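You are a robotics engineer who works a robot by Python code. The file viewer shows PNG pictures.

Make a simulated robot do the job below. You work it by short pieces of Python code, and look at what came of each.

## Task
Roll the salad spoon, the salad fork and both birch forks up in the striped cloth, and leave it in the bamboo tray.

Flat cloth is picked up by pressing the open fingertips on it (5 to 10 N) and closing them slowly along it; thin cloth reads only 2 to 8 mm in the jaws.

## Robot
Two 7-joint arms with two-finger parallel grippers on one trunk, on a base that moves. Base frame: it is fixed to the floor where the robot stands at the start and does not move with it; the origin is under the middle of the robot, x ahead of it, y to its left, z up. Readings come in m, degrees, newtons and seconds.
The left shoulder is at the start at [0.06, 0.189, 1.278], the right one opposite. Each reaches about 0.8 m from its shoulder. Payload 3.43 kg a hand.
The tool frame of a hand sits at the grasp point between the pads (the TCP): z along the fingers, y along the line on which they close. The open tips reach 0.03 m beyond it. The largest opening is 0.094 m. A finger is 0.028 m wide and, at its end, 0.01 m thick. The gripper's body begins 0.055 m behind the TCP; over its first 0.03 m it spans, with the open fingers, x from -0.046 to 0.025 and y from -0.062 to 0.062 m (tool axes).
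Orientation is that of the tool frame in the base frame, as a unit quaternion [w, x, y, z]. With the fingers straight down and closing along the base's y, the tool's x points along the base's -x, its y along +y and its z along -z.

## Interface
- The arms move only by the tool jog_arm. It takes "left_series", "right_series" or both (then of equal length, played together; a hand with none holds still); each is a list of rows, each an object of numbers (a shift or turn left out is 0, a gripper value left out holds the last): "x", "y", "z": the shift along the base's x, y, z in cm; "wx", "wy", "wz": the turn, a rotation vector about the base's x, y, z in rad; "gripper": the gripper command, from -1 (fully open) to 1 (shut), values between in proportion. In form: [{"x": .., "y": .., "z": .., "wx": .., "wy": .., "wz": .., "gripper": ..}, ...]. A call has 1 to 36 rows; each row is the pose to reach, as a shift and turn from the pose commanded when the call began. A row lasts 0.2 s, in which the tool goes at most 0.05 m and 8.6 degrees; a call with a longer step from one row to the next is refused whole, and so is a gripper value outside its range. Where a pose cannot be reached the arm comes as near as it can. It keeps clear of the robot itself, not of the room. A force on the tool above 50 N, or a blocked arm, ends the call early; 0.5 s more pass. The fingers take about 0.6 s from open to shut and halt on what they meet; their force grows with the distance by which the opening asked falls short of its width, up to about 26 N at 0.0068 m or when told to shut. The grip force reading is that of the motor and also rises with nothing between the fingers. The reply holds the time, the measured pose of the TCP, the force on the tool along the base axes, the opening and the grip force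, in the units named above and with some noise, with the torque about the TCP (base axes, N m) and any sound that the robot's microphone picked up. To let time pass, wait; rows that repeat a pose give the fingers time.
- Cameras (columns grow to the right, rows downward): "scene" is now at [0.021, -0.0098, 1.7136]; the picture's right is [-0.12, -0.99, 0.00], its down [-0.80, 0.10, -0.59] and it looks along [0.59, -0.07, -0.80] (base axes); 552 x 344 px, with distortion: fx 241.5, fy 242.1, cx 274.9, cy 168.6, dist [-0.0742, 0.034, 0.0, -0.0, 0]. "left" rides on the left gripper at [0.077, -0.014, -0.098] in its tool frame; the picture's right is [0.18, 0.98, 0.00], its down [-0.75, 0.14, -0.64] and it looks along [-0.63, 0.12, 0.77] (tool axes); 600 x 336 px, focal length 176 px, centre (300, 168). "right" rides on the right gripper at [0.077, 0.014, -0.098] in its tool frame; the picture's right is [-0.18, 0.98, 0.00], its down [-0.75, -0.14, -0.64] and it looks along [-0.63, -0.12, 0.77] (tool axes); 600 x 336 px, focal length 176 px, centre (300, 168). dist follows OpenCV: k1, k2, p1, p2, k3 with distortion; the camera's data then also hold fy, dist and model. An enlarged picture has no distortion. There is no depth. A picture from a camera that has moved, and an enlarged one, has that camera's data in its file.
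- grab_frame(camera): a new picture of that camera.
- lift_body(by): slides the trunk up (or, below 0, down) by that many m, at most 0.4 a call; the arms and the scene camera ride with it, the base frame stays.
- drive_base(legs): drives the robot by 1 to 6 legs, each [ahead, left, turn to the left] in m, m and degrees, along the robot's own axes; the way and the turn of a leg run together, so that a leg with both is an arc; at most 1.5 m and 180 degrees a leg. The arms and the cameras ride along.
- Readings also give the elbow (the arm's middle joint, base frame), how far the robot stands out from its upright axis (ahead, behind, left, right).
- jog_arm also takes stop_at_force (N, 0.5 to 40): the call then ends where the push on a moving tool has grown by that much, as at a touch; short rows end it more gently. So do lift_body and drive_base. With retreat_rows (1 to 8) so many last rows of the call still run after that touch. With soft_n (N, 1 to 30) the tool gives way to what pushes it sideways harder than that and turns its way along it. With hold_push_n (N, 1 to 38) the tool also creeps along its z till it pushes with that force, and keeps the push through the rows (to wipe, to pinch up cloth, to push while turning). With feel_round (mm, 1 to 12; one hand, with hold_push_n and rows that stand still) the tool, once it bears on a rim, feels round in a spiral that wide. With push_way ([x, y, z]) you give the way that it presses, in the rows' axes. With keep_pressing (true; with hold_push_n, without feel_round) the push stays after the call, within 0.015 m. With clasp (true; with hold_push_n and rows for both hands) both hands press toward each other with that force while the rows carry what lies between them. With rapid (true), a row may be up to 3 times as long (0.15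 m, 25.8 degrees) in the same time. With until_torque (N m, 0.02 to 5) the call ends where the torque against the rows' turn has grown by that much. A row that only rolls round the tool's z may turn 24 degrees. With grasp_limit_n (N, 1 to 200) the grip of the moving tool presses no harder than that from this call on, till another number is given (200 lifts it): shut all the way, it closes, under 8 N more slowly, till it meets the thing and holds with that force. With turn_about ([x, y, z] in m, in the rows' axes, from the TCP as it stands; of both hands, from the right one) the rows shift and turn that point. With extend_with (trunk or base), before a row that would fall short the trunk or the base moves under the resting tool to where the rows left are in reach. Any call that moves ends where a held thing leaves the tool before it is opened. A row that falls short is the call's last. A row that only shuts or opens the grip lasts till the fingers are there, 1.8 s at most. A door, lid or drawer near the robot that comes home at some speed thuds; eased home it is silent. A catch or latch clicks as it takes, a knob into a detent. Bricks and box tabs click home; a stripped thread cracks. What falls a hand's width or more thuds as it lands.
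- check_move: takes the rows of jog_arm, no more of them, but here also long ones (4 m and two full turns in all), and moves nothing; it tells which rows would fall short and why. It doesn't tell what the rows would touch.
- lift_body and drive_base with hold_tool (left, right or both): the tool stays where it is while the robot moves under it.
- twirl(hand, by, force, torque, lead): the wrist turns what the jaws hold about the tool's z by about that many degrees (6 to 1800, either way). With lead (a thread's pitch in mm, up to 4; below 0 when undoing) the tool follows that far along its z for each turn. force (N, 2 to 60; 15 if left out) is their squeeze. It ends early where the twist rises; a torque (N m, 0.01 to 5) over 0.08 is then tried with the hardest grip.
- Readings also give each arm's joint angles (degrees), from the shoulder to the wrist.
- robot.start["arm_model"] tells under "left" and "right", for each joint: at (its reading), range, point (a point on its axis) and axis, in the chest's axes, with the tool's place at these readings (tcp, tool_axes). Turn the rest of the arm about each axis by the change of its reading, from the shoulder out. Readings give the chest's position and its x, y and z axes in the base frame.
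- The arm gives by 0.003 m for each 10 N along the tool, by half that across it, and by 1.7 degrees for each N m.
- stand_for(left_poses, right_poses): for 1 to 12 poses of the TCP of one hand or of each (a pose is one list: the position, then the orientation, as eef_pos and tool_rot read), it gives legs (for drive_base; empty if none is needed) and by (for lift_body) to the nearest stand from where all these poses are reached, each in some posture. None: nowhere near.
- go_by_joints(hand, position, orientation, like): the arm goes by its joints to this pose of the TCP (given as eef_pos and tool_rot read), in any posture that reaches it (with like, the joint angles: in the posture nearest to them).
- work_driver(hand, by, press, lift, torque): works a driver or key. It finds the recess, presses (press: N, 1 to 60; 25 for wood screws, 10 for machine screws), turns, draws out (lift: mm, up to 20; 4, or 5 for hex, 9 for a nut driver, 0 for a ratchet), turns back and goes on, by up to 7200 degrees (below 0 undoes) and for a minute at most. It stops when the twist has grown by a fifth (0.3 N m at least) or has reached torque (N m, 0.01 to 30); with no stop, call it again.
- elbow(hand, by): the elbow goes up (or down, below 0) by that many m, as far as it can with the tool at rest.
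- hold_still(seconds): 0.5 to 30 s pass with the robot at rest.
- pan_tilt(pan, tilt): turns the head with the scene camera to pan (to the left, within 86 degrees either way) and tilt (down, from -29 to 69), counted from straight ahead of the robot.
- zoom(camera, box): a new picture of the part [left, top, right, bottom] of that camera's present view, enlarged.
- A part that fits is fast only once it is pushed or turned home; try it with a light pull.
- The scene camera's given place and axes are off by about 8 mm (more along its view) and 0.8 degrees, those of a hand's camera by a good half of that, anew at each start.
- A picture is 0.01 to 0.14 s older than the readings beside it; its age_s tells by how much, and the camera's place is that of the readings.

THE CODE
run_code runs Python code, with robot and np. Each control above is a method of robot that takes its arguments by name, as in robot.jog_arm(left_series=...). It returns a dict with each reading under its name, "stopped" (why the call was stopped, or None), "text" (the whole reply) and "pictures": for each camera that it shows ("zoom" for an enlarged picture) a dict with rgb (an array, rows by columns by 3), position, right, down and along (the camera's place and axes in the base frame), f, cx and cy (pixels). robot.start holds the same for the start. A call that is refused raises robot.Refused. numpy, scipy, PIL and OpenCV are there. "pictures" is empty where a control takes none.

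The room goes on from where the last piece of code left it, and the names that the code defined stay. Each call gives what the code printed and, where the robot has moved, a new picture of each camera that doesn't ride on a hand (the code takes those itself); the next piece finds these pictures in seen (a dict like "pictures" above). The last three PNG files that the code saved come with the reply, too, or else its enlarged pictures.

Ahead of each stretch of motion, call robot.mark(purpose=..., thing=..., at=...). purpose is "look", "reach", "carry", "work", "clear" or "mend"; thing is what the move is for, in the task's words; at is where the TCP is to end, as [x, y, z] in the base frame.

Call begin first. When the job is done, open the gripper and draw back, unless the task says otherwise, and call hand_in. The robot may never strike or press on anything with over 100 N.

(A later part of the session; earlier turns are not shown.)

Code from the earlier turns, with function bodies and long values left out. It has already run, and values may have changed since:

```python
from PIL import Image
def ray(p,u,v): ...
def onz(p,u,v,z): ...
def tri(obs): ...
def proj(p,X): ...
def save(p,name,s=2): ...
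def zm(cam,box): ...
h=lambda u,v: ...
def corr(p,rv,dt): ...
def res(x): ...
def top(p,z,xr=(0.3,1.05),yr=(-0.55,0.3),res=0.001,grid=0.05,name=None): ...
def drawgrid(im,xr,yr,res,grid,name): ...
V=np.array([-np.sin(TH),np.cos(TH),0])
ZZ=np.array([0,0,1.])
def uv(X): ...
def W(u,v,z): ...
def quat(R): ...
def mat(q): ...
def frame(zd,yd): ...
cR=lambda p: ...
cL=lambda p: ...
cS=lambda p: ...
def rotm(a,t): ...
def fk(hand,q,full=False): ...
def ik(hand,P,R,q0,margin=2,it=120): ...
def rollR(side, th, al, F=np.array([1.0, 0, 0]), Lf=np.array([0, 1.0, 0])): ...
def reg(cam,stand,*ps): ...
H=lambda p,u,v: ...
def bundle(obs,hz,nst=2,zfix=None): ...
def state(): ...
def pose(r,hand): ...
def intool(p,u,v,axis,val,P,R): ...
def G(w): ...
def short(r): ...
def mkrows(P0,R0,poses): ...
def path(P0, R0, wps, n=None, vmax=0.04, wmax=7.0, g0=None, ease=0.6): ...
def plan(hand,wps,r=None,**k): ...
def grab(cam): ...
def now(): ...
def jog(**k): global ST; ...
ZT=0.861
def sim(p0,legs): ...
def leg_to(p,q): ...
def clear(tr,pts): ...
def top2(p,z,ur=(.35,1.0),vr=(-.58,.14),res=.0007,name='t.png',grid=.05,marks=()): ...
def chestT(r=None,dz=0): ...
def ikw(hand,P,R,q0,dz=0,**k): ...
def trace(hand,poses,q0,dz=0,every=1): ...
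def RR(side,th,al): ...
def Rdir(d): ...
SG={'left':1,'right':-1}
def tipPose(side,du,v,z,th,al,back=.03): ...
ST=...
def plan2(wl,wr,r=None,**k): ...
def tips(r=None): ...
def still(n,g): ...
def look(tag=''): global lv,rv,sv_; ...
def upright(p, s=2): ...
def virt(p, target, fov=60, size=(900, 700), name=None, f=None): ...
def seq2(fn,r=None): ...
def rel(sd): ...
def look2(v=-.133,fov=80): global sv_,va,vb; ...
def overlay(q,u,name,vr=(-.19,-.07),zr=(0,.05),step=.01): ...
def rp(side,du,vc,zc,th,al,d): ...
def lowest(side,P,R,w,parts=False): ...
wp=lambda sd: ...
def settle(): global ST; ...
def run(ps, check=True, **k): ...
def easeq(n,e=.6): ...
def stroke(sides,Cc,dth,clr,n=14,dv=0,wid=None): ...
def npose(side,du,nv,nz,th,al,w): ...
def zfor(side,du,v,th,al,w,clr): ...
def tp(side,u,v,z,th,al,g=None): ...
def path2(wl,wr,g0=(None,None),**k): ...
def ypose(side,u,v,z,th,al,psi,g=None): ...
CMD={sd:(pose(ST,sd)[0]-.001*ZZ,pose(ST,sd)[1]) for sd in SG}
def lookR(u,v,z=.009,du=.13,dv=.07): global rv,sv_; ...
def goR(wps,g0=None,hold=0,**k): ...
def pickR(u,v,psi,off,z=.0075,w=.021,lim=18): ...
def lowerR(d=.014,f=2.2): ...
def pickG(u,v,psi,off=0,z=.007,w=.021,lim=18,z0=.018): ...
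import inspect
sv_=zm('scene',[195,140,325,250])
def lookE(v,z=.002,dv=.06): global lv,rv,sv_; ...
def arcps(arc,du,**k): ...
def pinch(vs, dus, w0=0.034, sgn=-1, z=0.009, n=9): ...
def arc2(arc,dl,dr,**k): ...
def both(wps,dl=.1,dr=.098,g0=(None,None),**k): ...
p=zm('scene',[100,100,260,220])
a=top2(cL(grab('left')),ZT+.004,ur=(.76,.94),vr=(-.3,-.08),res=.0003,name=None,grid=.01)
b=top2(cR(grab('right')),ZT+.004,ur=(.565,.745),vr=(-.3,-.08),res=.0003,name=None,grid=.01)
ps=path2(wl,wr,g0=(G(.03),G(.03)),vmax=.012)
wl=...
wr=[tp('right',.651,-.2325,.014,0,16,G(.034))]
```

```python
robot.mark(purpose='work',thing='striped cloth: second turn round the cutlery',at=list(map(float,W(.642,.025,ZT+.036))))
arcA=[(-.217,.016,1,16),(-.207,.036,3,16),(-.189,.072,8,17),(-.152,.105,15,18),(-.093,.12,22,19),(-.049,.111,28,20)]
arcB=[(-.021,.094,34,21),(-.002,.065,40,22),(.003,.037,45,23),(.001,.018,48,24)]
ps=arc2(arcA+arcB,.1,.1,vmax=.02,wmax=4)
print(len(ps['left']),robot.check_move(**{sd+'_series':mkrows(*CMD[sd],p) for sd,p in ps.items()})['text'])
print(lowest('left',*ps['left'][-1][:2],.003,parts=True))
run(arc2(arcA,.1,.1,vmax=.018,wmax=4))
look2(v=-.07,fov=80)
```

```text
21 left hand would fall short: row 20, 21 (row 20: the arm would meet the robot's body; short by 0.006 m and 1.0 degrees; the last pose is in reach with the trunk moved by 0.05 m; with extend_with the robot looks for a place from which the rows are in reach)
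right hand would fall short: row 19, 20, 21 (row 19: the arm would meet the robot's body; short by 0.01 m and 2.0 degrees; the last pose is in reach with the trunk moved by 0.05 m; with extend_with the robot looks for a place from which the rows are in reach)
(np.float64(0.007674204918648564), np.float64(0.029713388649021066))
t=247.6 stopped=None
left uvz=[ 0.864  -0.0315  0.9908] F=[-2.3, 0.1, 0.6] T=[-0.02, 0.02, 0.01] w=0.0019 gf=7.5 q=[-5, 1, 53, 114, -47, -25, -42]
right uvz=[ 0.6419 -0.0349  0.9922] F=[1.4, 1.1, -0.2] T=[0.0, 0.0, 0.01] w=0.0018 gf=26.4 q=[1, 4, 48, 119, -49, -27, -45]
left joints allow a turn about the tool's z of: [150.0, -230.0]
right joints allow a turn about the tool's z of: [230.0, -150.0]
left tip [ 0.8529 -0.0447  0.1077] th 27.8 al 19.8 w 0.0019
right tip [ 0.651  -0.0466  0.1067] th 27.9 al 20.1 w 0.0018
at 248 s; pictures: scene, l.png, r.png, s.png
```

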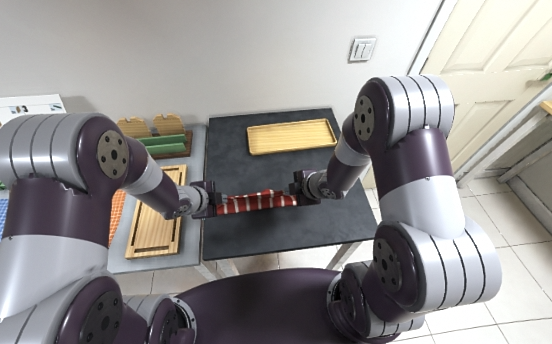

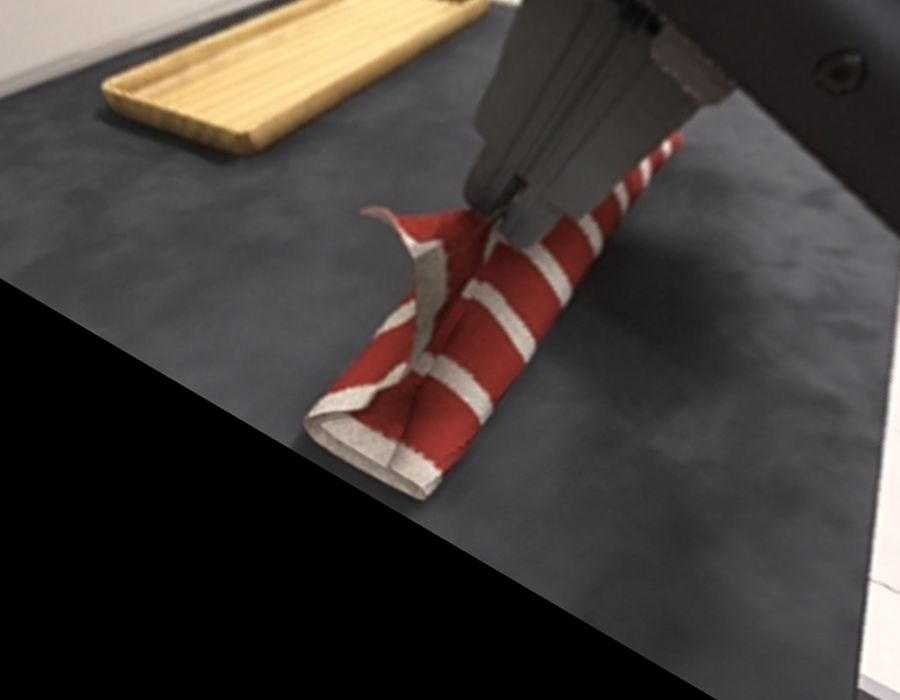

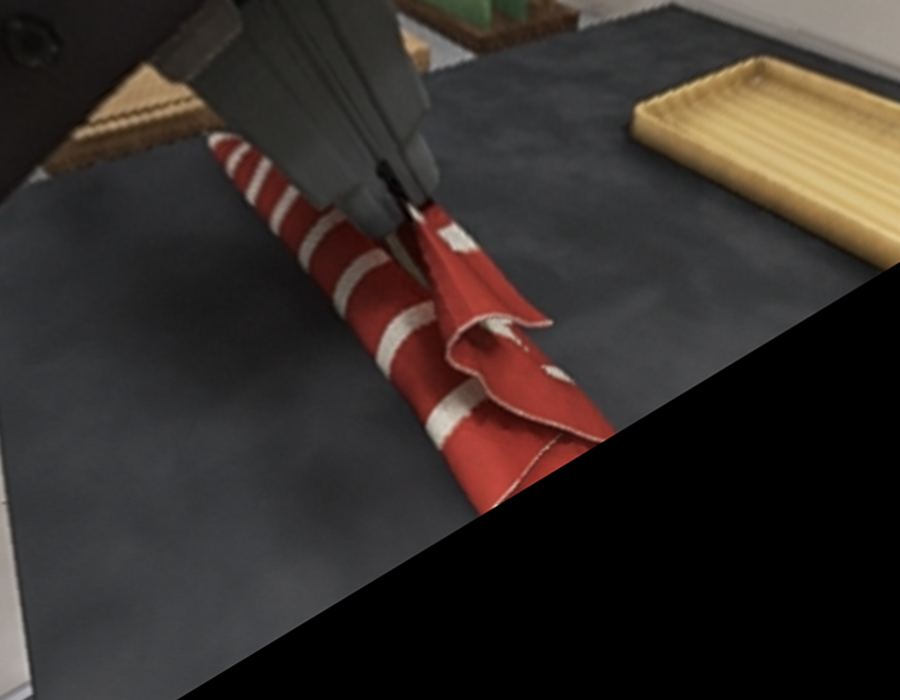

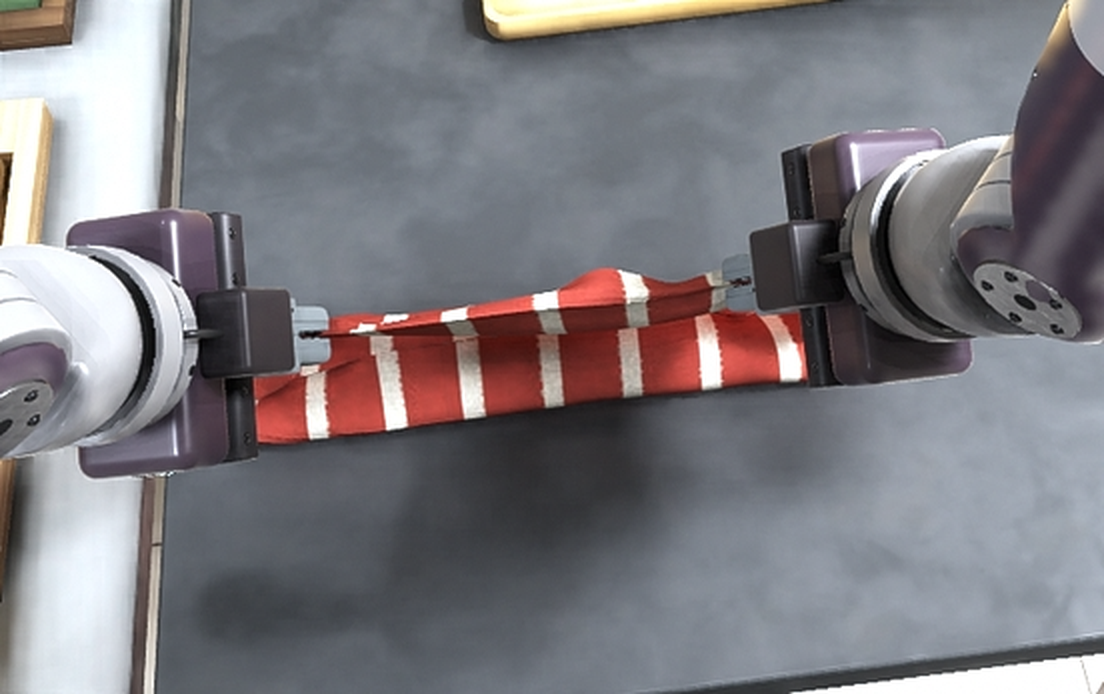

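```python
for thf in (40,36,32):
    arcB=[(-.02,.096,30,21),(.001,.066,(30+thf)/2,22),(.007,.04,thf,23),(.006,.021,thf,23)]
    ps=arc2(arcB,.1,.1,vmax=.014,wmax=4)
    t=robot.check_move(**{sd+'_series':mkrows(*CMD[sd],p) for sd,p in ps.items()})['text'];print(thf,t[:200])
    if 'every row' in t:break
print(lowest('left',*ps['left'][-1][:2],.003,parts=True))
if run(ps):look2(v=-.05,fov=80)
```

```text
40 every row is in reach
(np.float64(0.011301708791184084), np.float64(0.0445291706881451))
t=250.3 stopped=None
left uvz=[0.8646 0.0283 0.8983] F=[-2.3, -1.0, -1.2] T=[-0.01, 0.06, -0.02] w=0.0019 gf=8.3 q=[-3, 8, 84, 102, -27, -57, -73]
right uvz=[0.6398 0.0245 0.9004] F=[1.1, 1.0, -0.1] T=[0.03, -0.04, 0.04] w=0.0018 gf=25.6 q=[6, 10, 81, 104, -32, -58, -76]
left joints allow a turn about the tool's z of: [100.0, -250.0]
right joints allow a turn about the tool's z of: [260.0, -100.0]
left tip [0.852  0.0105 0.0172] th 39.7 al 22.8 w 0.0019
right tip [0.6505 0.0079 0.0157] th 39.6 al 23.2 w 0.0018
at 251 s; pictures: scene, l.png, r.png, s.png
```

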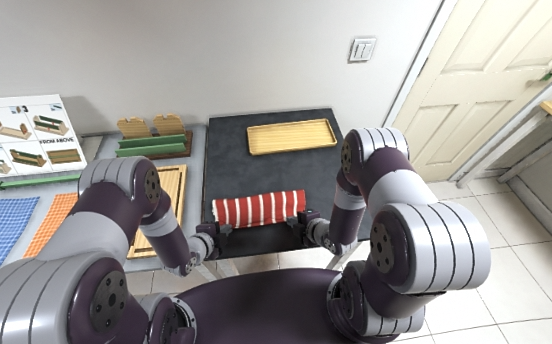

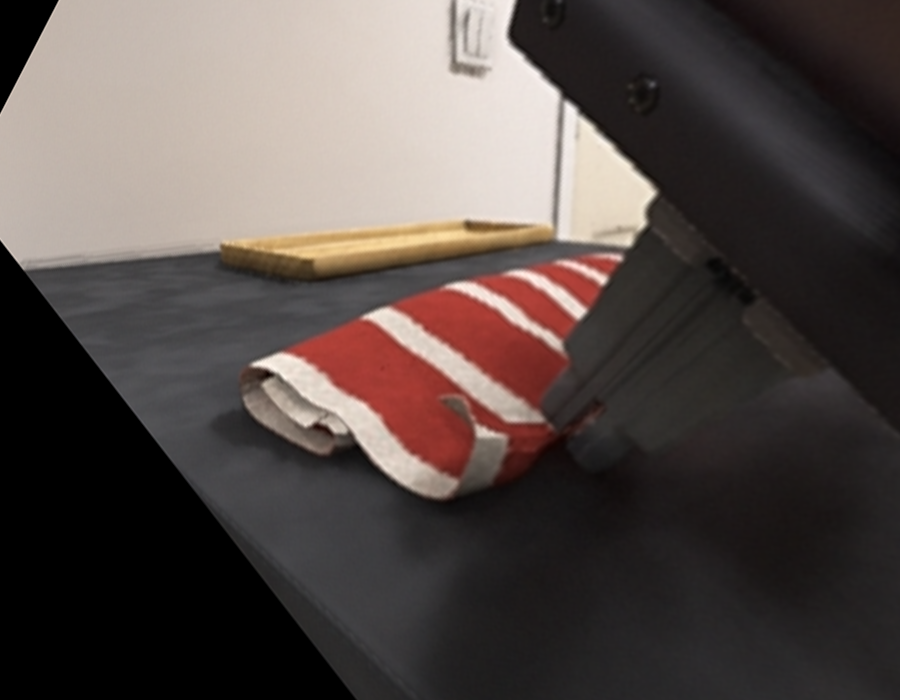

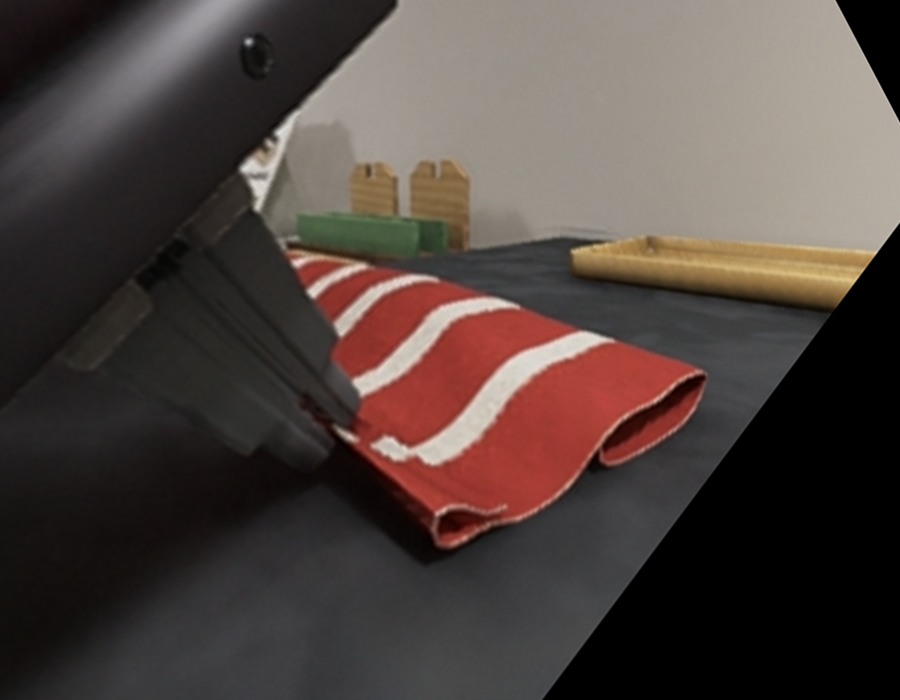

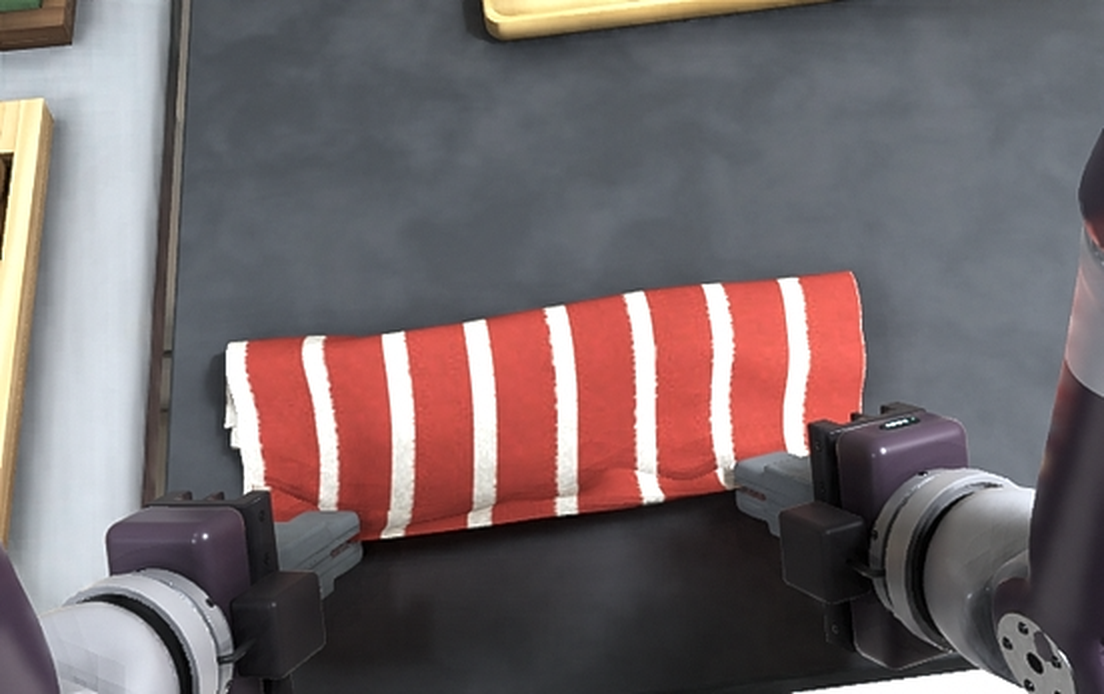

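```python
top2(cS(sv_),ZT+.012,ur=(.56,.95),vr=(-.15,.07),res=.00035,name='t.png',grid=.01)
la=zm('left',[150,20,450,188]);ra=zm('right',[150,20,450,188])
va=virt(cL(la),W(.89,-.06,ZT+.01),40,name='l.png');vb=virt(cR(ra),W(.61,-.06,ZT+.01),40,name='r.png')
print(uv(la['position']),uv(ra['position']))
```

```text
[0.9726 0.0774 0.9339] [0.5292 0.0745 0.9342]
at 251 s; pictures: t.png, l.png, r.png
```

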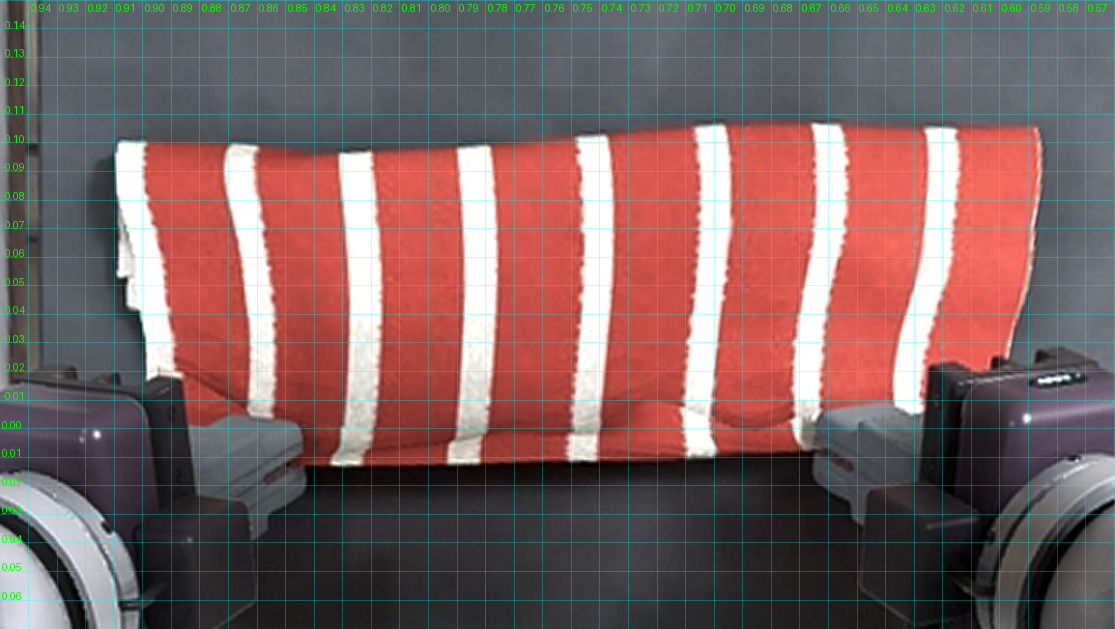

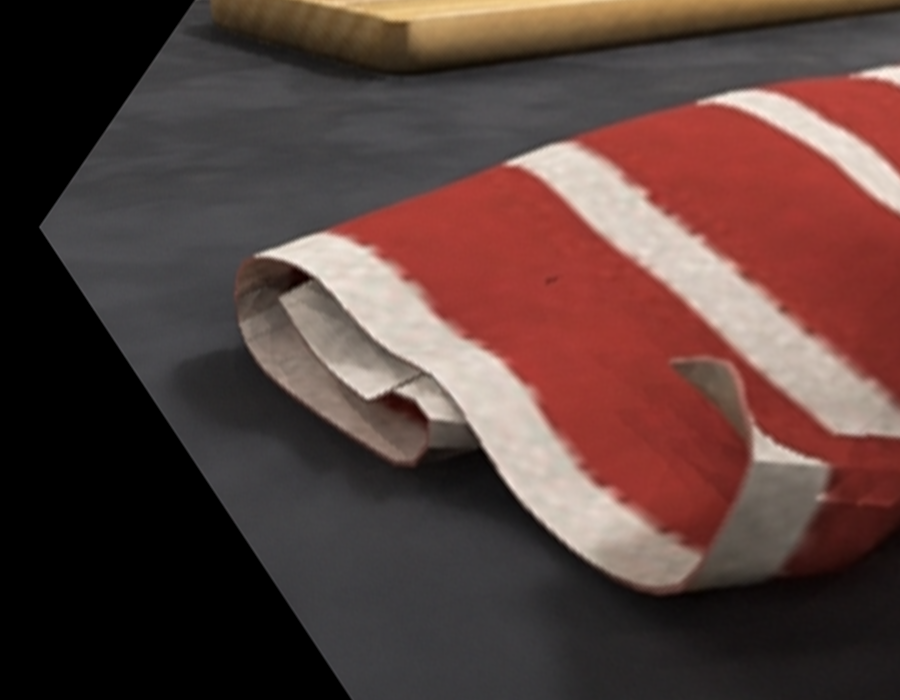

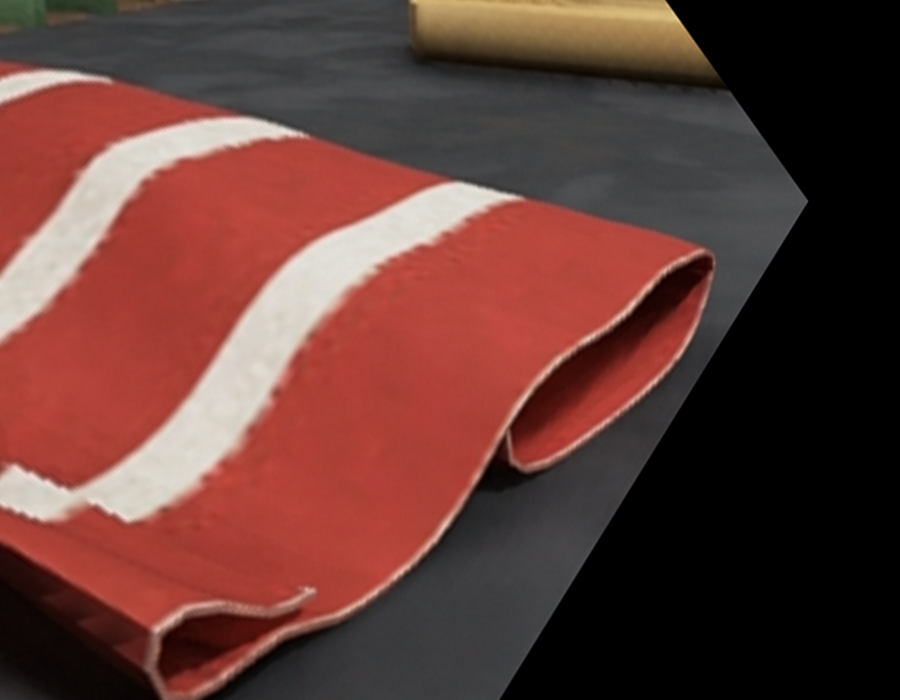

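```python
robot.mark(purpose='clear',thing='striped cloth: second turn',at=list(map(float,W(.64,.035,ZT+.07))))
ps={sd:[(*tipPose(sd,.1,v,z,40,23),g) for v,z,g in[(.007,.021,G(.010)),(.008,.023,G(.018)),(.009,.024,G(.02))]] for sd in SG}
run(ps)
robot.mark(purpose='reach',thing='cloth roll',at=list(map(float,W(.742,-.066,ZT+.085))))
wl=[tp('left',.856,.024,.042,34,23,G(.02)),tp('left',.885,.022,.085,22,22,G(.025)),tp('left',.93,0,.14,12,22,G(.03))]
wr=[tp('right',.65,.024,.042,34,23,G(.02)),tp('right',.675,.008,.075,22,21,G(.045)),tp('right',.735,-.055,.075,7,18,G(.074)),tp('right',.751,-.068,.055,3,18,G(.074))]
if run(path2(wl,wr,g0=(G(.02),)*2,vmax=.022,wmax=5)):
    rv=zm('right',[100,0,500,260]);save(rv,'r.png');sv_=zm('scene',[195,150,325,250])
    top2(cS(sv_),ZT+.012,ur=(.56,.95),vr=(-.15,.07),res=.00035,name='t.png',grid=.01)
    va=virt(cL(grab('left')),W(.86,-.05,ZT+.01),70,name='l.png')
```

```text
t=251.9 stopped=None
left uvz=[0.8647 0.0301 0.901 ] F=[0.5, -0.2, -0.1] T=[-0.03, 0.0, 0.03] w=0.0203 gf=0.1 q=[-3, 7, 84, 103, -27, -56, -73]
right uvz=[0.6402 0.029  0.9019] F=[-0.4, 0.1, -0.8] T=[0.02, 0.0, 0.0] w=0.0201 gf=0.1 q=[5, 8, 83, 104, -31, -58, -76]
left joints allow a turn about the tool's z of: [100.0, -250.0]
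right joints allow a turn about the tool's z of: [260.0, -100.0]
left tip [0.854  0.0136 0.0206] th 39.7 al 22.8 w 0.0203
right tip [0.6521 0.0099 0.0207] th 40.2 al 22.8 w 0.0201
t=255.0 stopped=None
left uvz=[0.9432 0.0073 1.0232] F=[0.1, 0.2, -0.4] T=[0.01, 0.01, 0.0] w=0.0300 gf=0.0 q=[14, 20, 11, 136, -107, -25, 2]
right uvz=[ 0.7416 -0.066   0.9406] F=[-0.9, 0.2, -0.2] T=[-0.01, 0.03, 0.03] w=0.0743 gf=0.2 q=[-16, 49, -3, 119, -112, -18, 41]
left joints allow a turn about the tool's z of: [200.0, -170.0]
right joints allow a turn about the tool's z of: [130.0, -250.0]
left tip [0.9314 0.0017 0.1365] th 11.9 al 21.8 w 0.03
right tip [ 0.7515 -0.0676  0.0501] th 3.0 al 18.0 w 0.0743
at 255 s; pictures: scene, r.png, t.png, l.png
```

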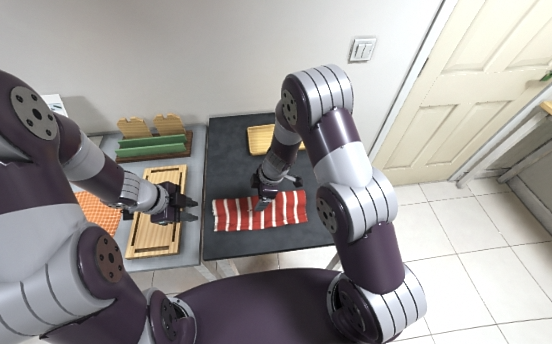

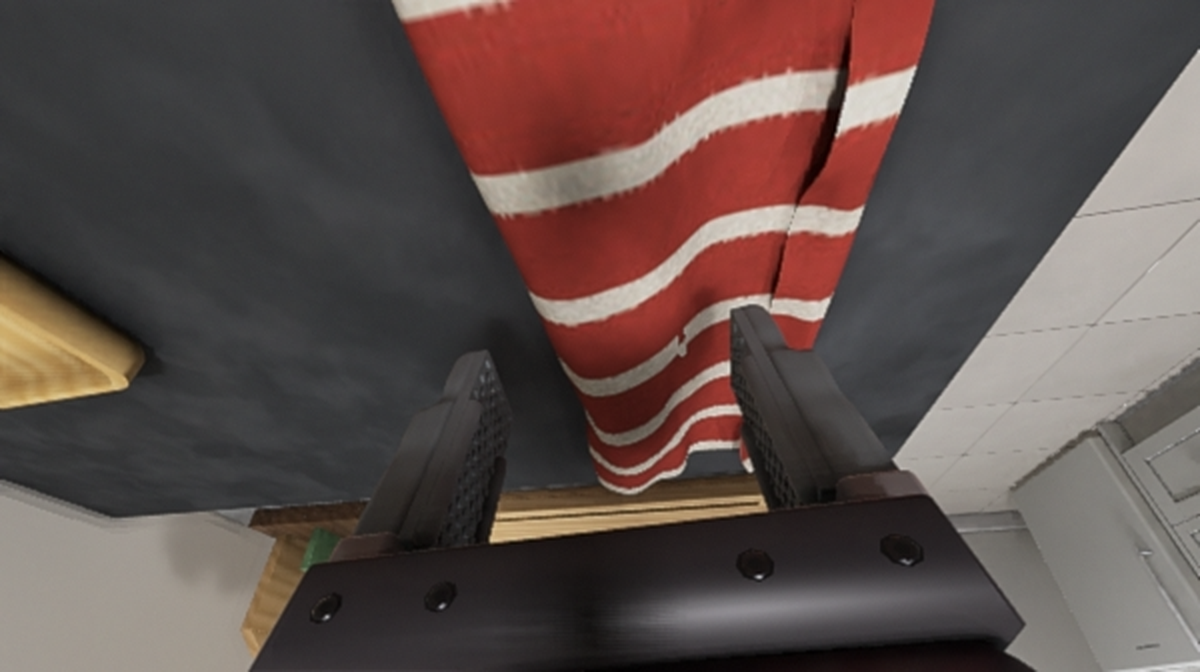

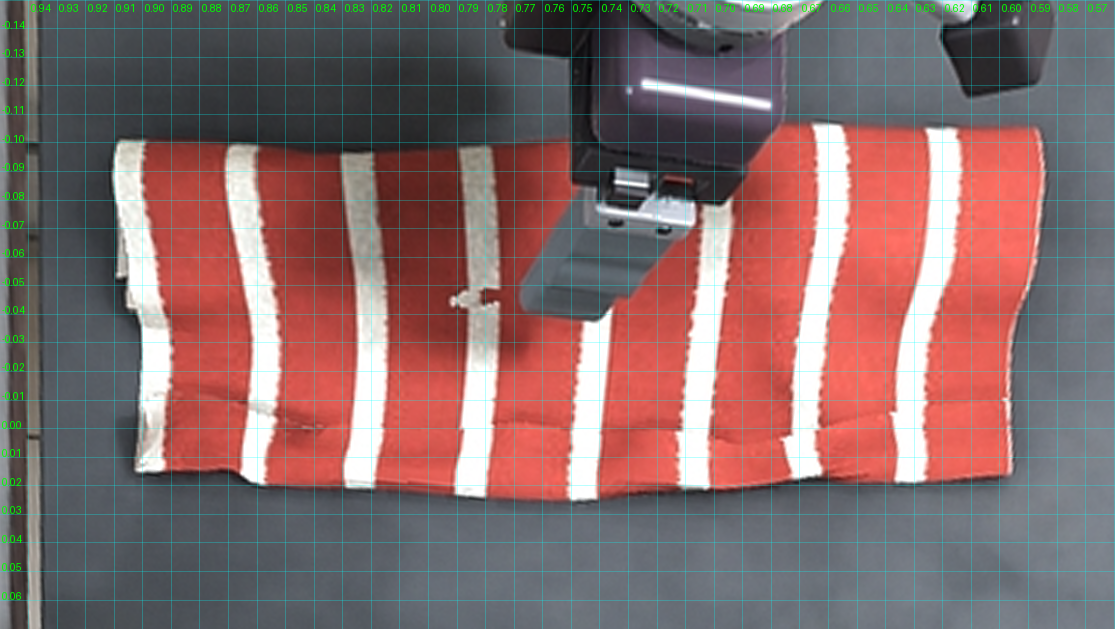

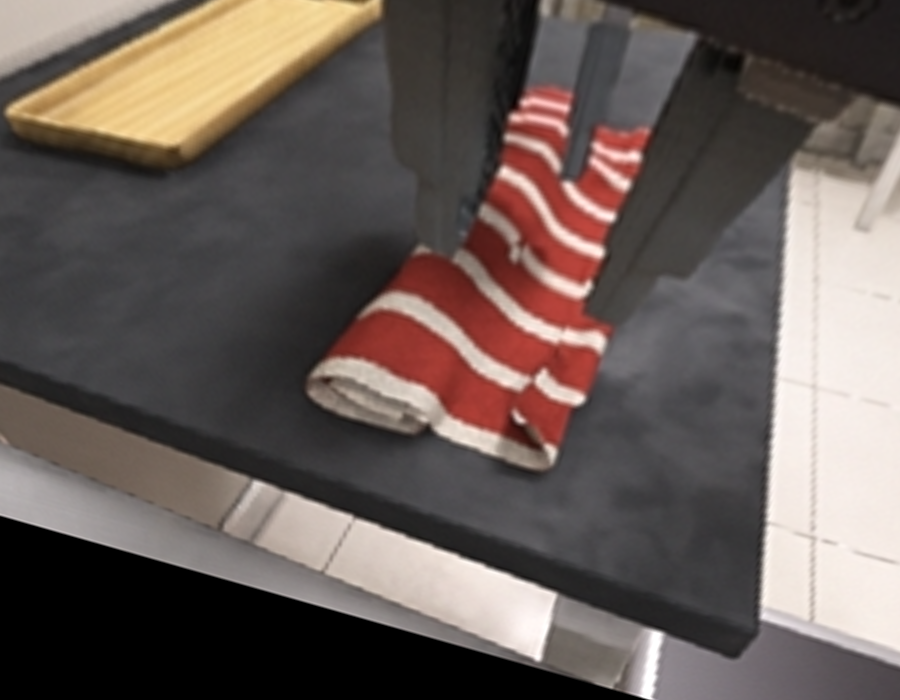

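```python
def reach(wps):
    ps=goR(wps,vmax=.04,wmax=7)
    return robot.check_move(right_series=mkrows(*CMD['right'],ps))['text']
for v,z in[(-.42,.11),(-.40,.10),(-.36,.016),(-.345,.016)]:
    for th in(10,15,20,25,30,35,40,45):
        t=reach([ypose('right',.68,-.2,.13,th/2,18,0),ypose('right',.59,v,z,th,18,0)])
        if 'every row' in t:print(v,z,th);break
    else:print(v,z,t[:200])
p=zm('scene',[235,105,350,170]);save(p,'s.png')
top2(cS(p),ZT+.022,ur=(.37,.81),vr=(-.5,-.25),res=.0004,name='t.png',grid=.02)
top2(cL(zm('left',[0,0,600,336])),ZT+.022,ur=(.37,.81),vr=(-.5,-.25),res=.0004,name='a.png',grid=.02)
```

```text
-0.42 0.11 35
-0.4 0.1 30
-0.36 0.016 20
-0.345 0.016 15
at 255 s; pictures: scene, s.png, t.png, a.png
```

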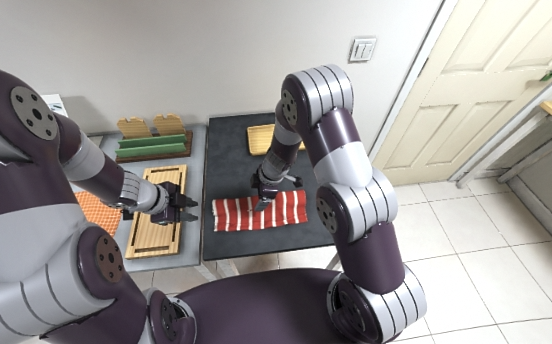

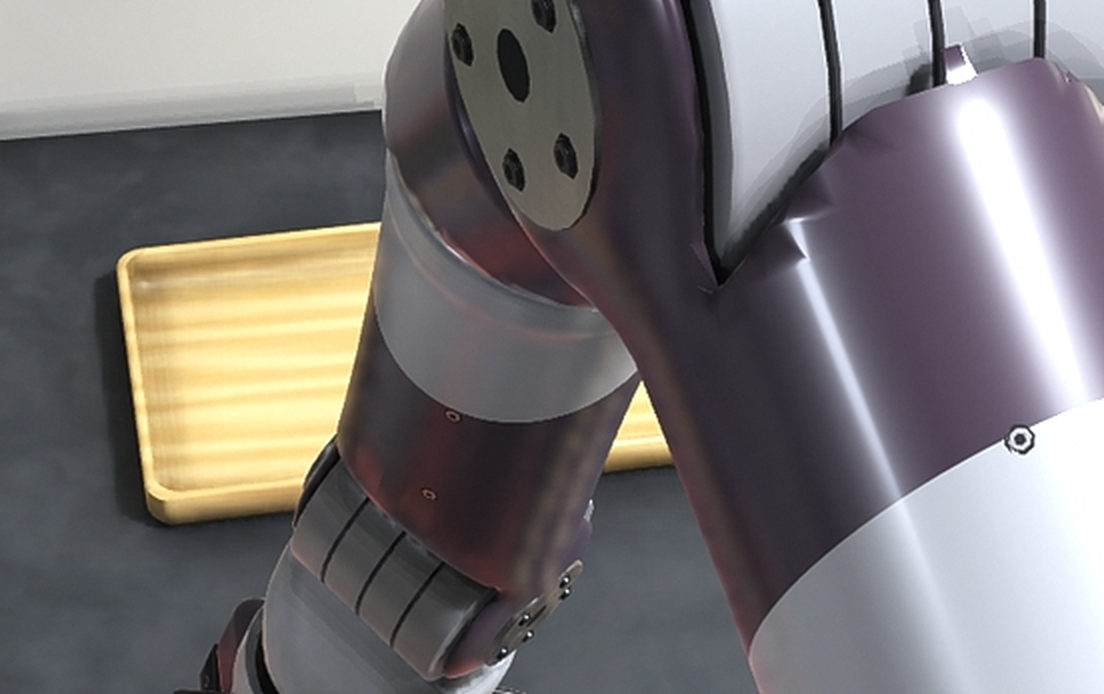

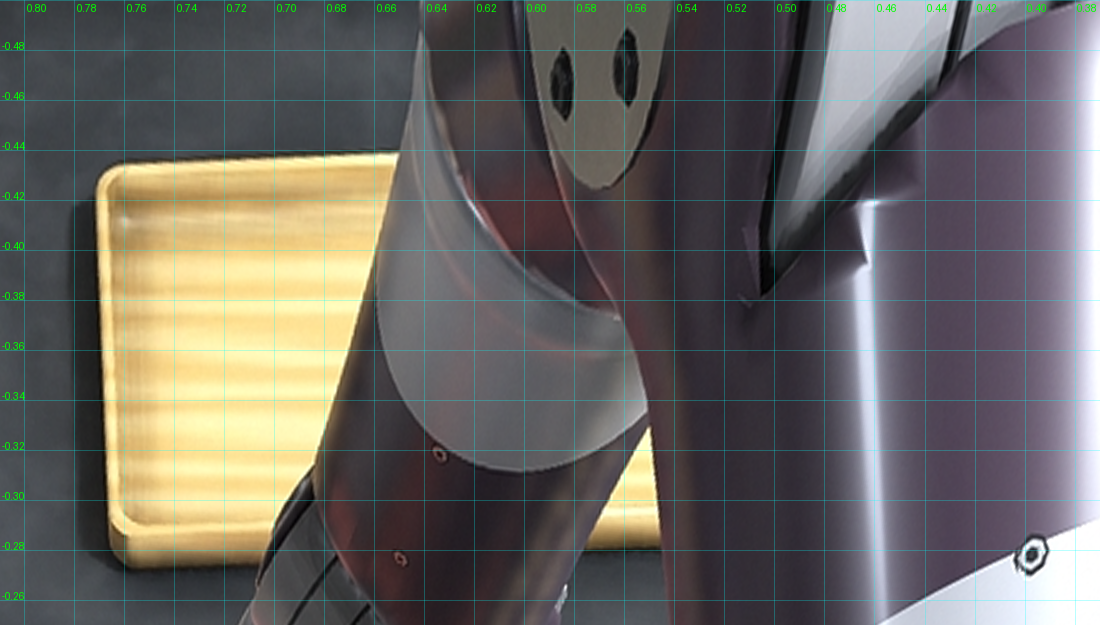

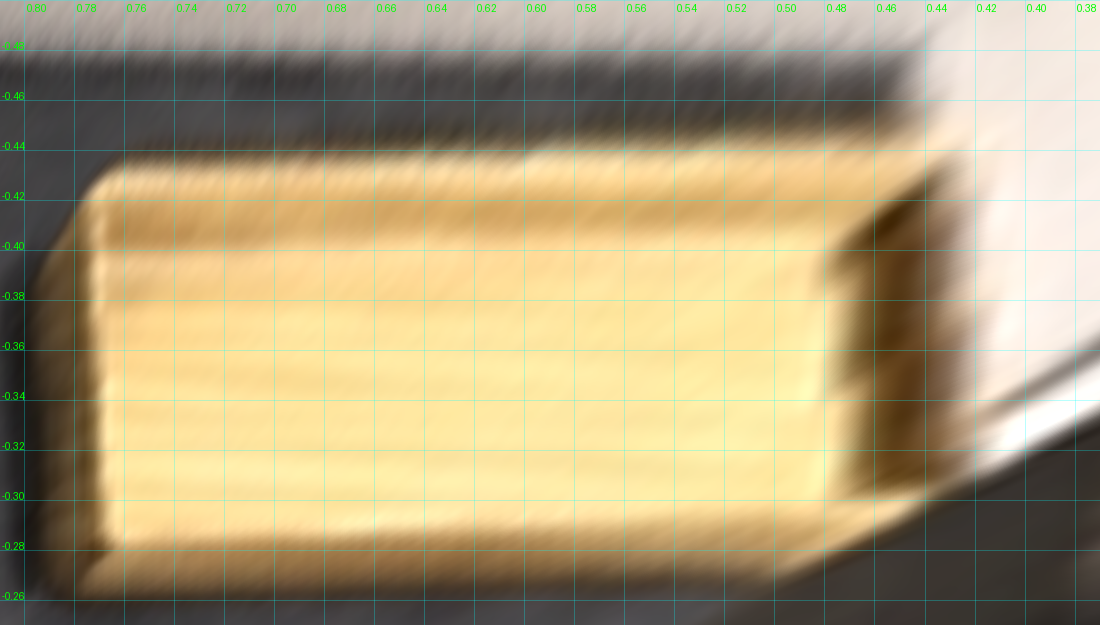

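```python
pS=cS(seen['scene'])
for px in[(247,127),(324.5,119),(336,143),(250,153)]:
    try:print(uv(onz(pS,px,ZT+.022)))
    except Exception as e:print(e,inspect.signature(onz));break
robot.mark(purpose='reach',thing='cloth roll',at=list(map(float,W(.742,-.068,ZT+.035))))
ps=[ypose('right',.751,-.0695,z,2,18,0,G(.074)) for z in(.04,.028,.018,.012,.009,.0078,.0078)]
run({'right':ps},stop_at_force=4,check=False)
if ST['stopped']:CMD['right']=(pose(ST,'right')[0],CMD['right'][1])
rv=zm('right',[100,0,500,260]);save(rv,'r.png')
va=virt(cL(zm('left',[150,60,450,228])),W(.78,-.06,ZT+.01),50,name='l.png')
```

```text
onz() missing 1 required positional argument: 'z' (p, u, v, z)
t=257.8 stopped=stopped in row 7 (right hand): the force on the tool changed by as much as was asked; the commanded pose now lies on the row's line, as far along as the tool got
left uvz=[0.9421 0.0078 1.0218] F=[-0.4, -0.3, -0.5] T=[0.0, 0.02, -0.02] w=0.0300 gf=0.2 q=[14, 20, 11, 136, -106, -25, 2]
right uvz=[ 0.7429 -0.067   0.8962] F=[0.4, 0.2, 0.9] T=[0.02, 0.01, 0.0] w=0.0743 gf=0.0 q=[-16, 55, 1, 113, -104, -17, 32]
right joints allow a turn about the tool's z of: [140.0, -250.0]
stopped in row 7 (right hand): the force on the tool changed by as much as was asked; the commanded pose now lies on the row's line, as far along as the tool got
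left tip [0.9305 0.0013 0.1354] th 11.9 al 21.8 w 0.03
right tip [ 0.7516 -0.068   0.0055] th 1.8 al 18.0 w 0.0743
at 258 s; pictures: scene, r.png, l.png
```

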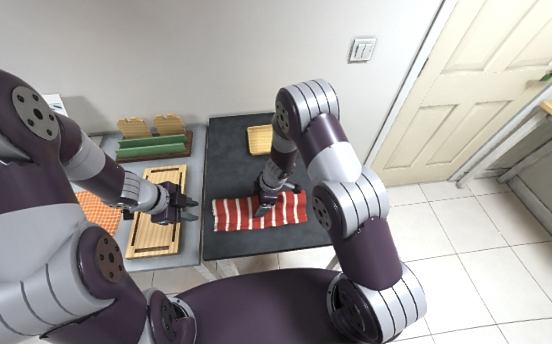

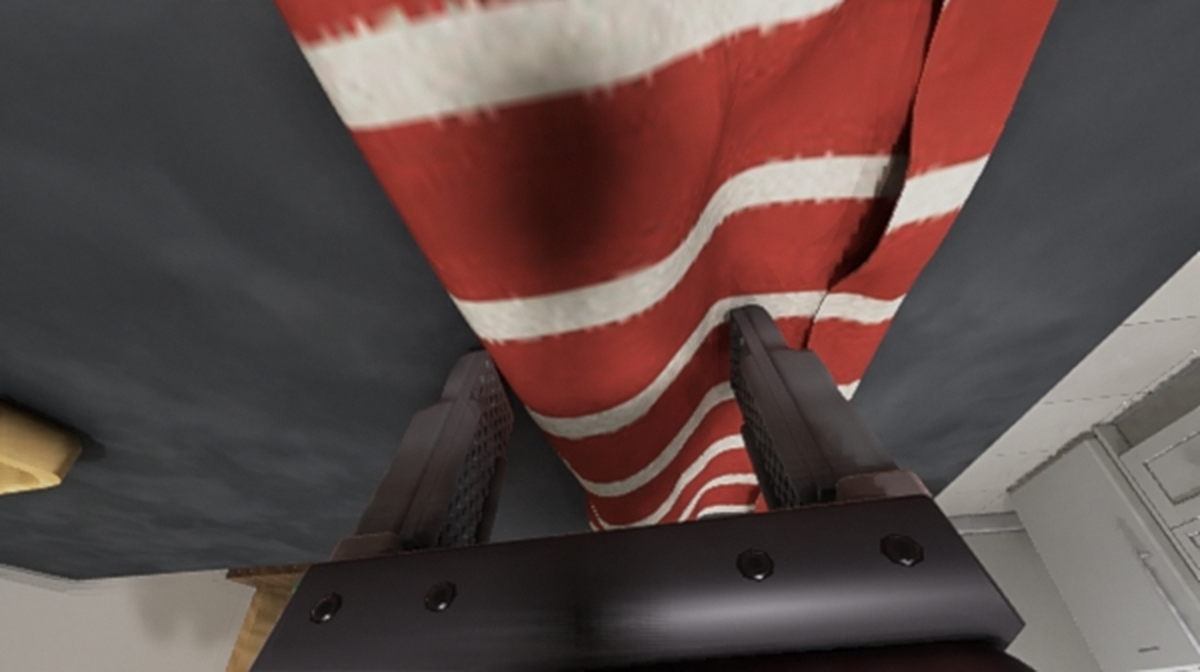

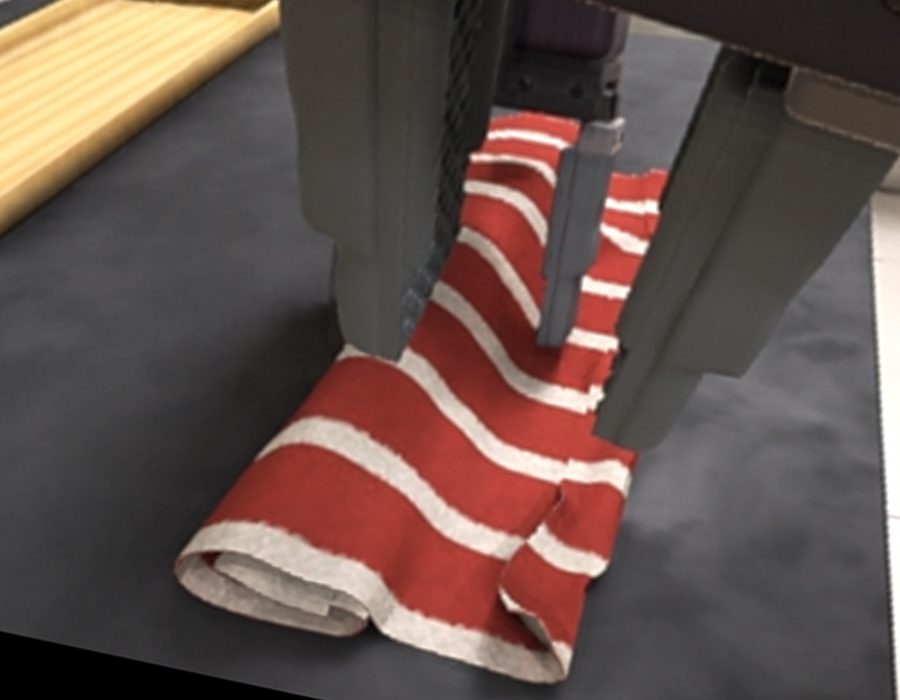

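```python
P,R=CMD['right']
ps=[(P+.001*ZZ-.001*V*i/6,R,G(w)) for i,w in enumerate((.066,.058,.05,.042,.035,.028,.022))]
ps+=[(ps[-1][0],R,1)]*2
run({'right':ps},grasp_limit_n=12,check=False)
rv=zm('right',[100,0,500,260]);save(rv,'r.png')
va=virt(cL(zm('left',[150,60,450,228])),W(.78,-.06,ZT+.01),50,name='l.png')
sv_=zm('scene',[195,150,325,250]);top2(cS(sv_),ZT+.012,ur=(.56,.95),vr=(-.15,.07),res=.00035,name='t.png',grid=.01)
for px in[(247,127),(324.5,119),(336,143),(250,153)]:
    print(uv(onz(pS,*px,ZT+.022)))
```

```text
t=267.8 stopped=None
left uvz=[0.9421 0.0079 1.0218] F=[-0.6, 0.0, -0.2] T=[0.02, -0.02, 0.02] w=0.0300 gf=0.0 q=[14, 20, 11, 136, -106, -25, 2]
right uvz=[ 0.7423 -0.069   0.8956] F=[0.2, 1.2, 2.1] T=[0.05, 0.02, 0.02] w=0.0192 gf=10.5 q=[-16, 55, 0, 113, -106, -17, 34]
right joints allow a turn about the tool's z of: [140.0, -250.0]
left tip [0.9305 0.0013 0.1353] th 11.9 al 21.8 w 0.03
right tip [ 0.7516 -0.0702  0.0064] th 1.8 al 17.7 w 0.0192
[ 0.7712 -0.4345  0.883 ]
[ 0.4268 -0.4468  0.883 ]
[ 0.4142 -0.3017  0.883 ]
[ 0.7668 -0.2884  0.883 ]
at 268 s; pictures: scene, r.png, l.png, t.png
```

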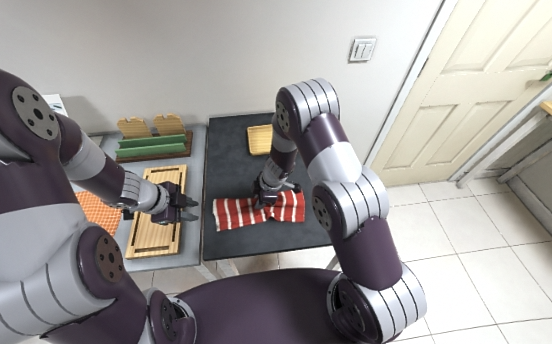

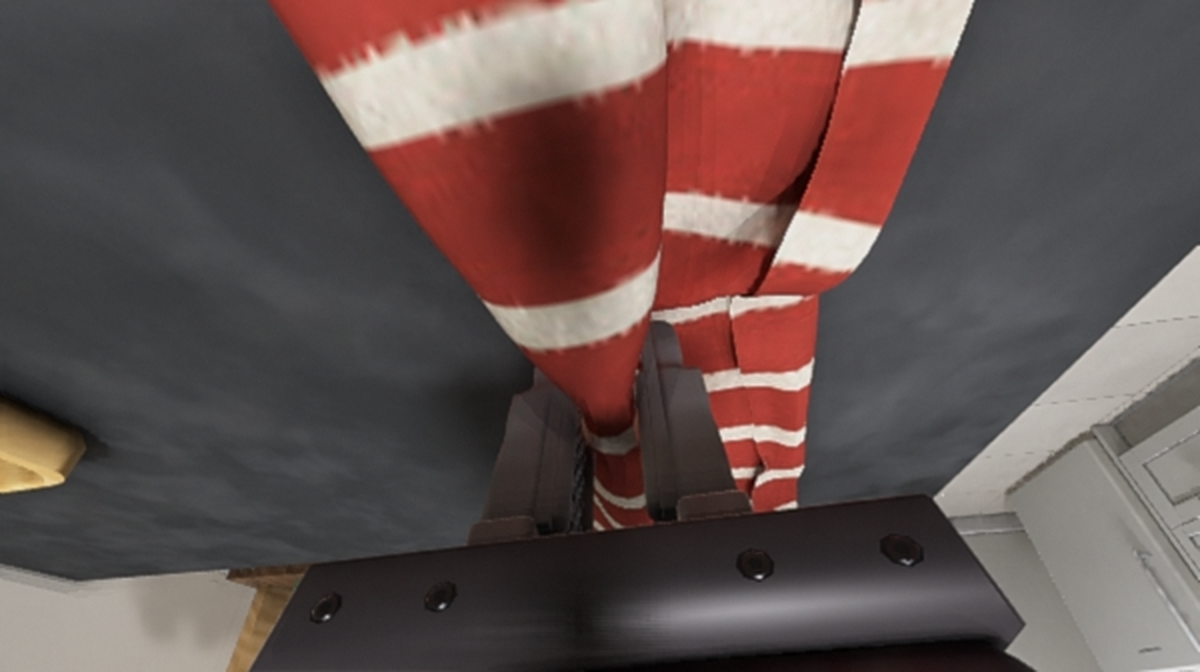

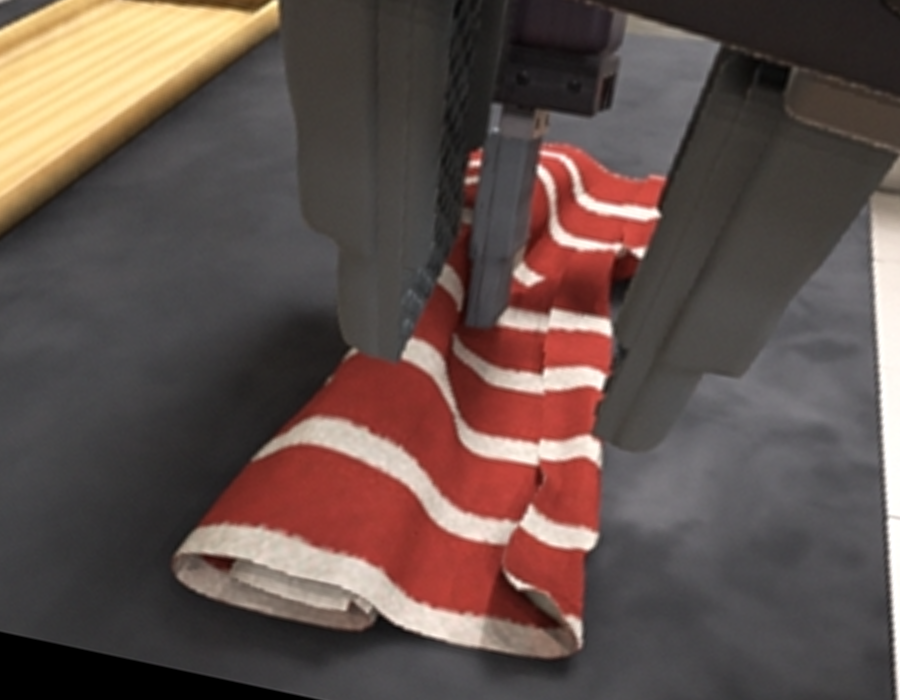

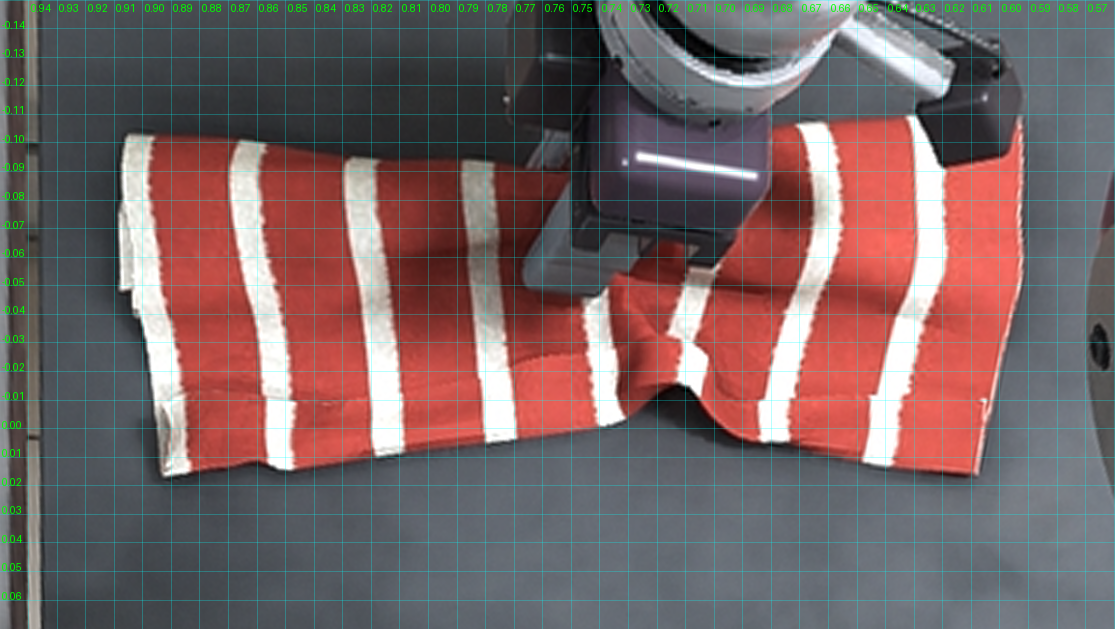

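```python
robot.mark(purpose='carry',thing='cloth roll to the bamboo tray',at=list(map(float,W(.585,-.342,ZT+.045))))
ps=goR([ypose('right',.751,-.072,.025,2,18,0),ypose('right',.745,-.09,.075,3,18,0),ypose('right',.725,-.13,.125,5,18,0)],vmax=.012)
run({'right':ps})
rv=zm('right',[100,0,500,260]);save(rv,'r.png')
va=virt(cL(grab('left')),W(.8,-.12,ZT+.09),80,name='l.png')
sv_=zm('scene',[195,125,325,235]);save(sv_,'s.png')
```

```text
t=271.5 stopped=None
left uvz=[0.9419 0.0078 1.0218] F=[0.6, -0.4, 0.1] T=[-0.01, 0.01, 0.0] w=0.0300 gf=0.0 q=[14, 20, 11, 136, -106, -25, 2]
right uvz=[ 0.715  -0.1292  1.0136] F=[-0.1, -0.3, -0.4] T=[0.03, 0.04, -0.04] w=0.0191 gf=9.9 q=[-10, 46, -11, 111, -146, -31, 71]
right joints allow a turn about the tool's z of: [100.0, -240.0]
left tip [0.9304 0.0012 0.1353] th 11.9 al 21.8 w 0.03
right tip [ 0.7232 -0.1315  0.1226] th 4.0 al 17.7 w 0.0191
at 272 s; pictures: scene, r.png, l.png, s.png
```

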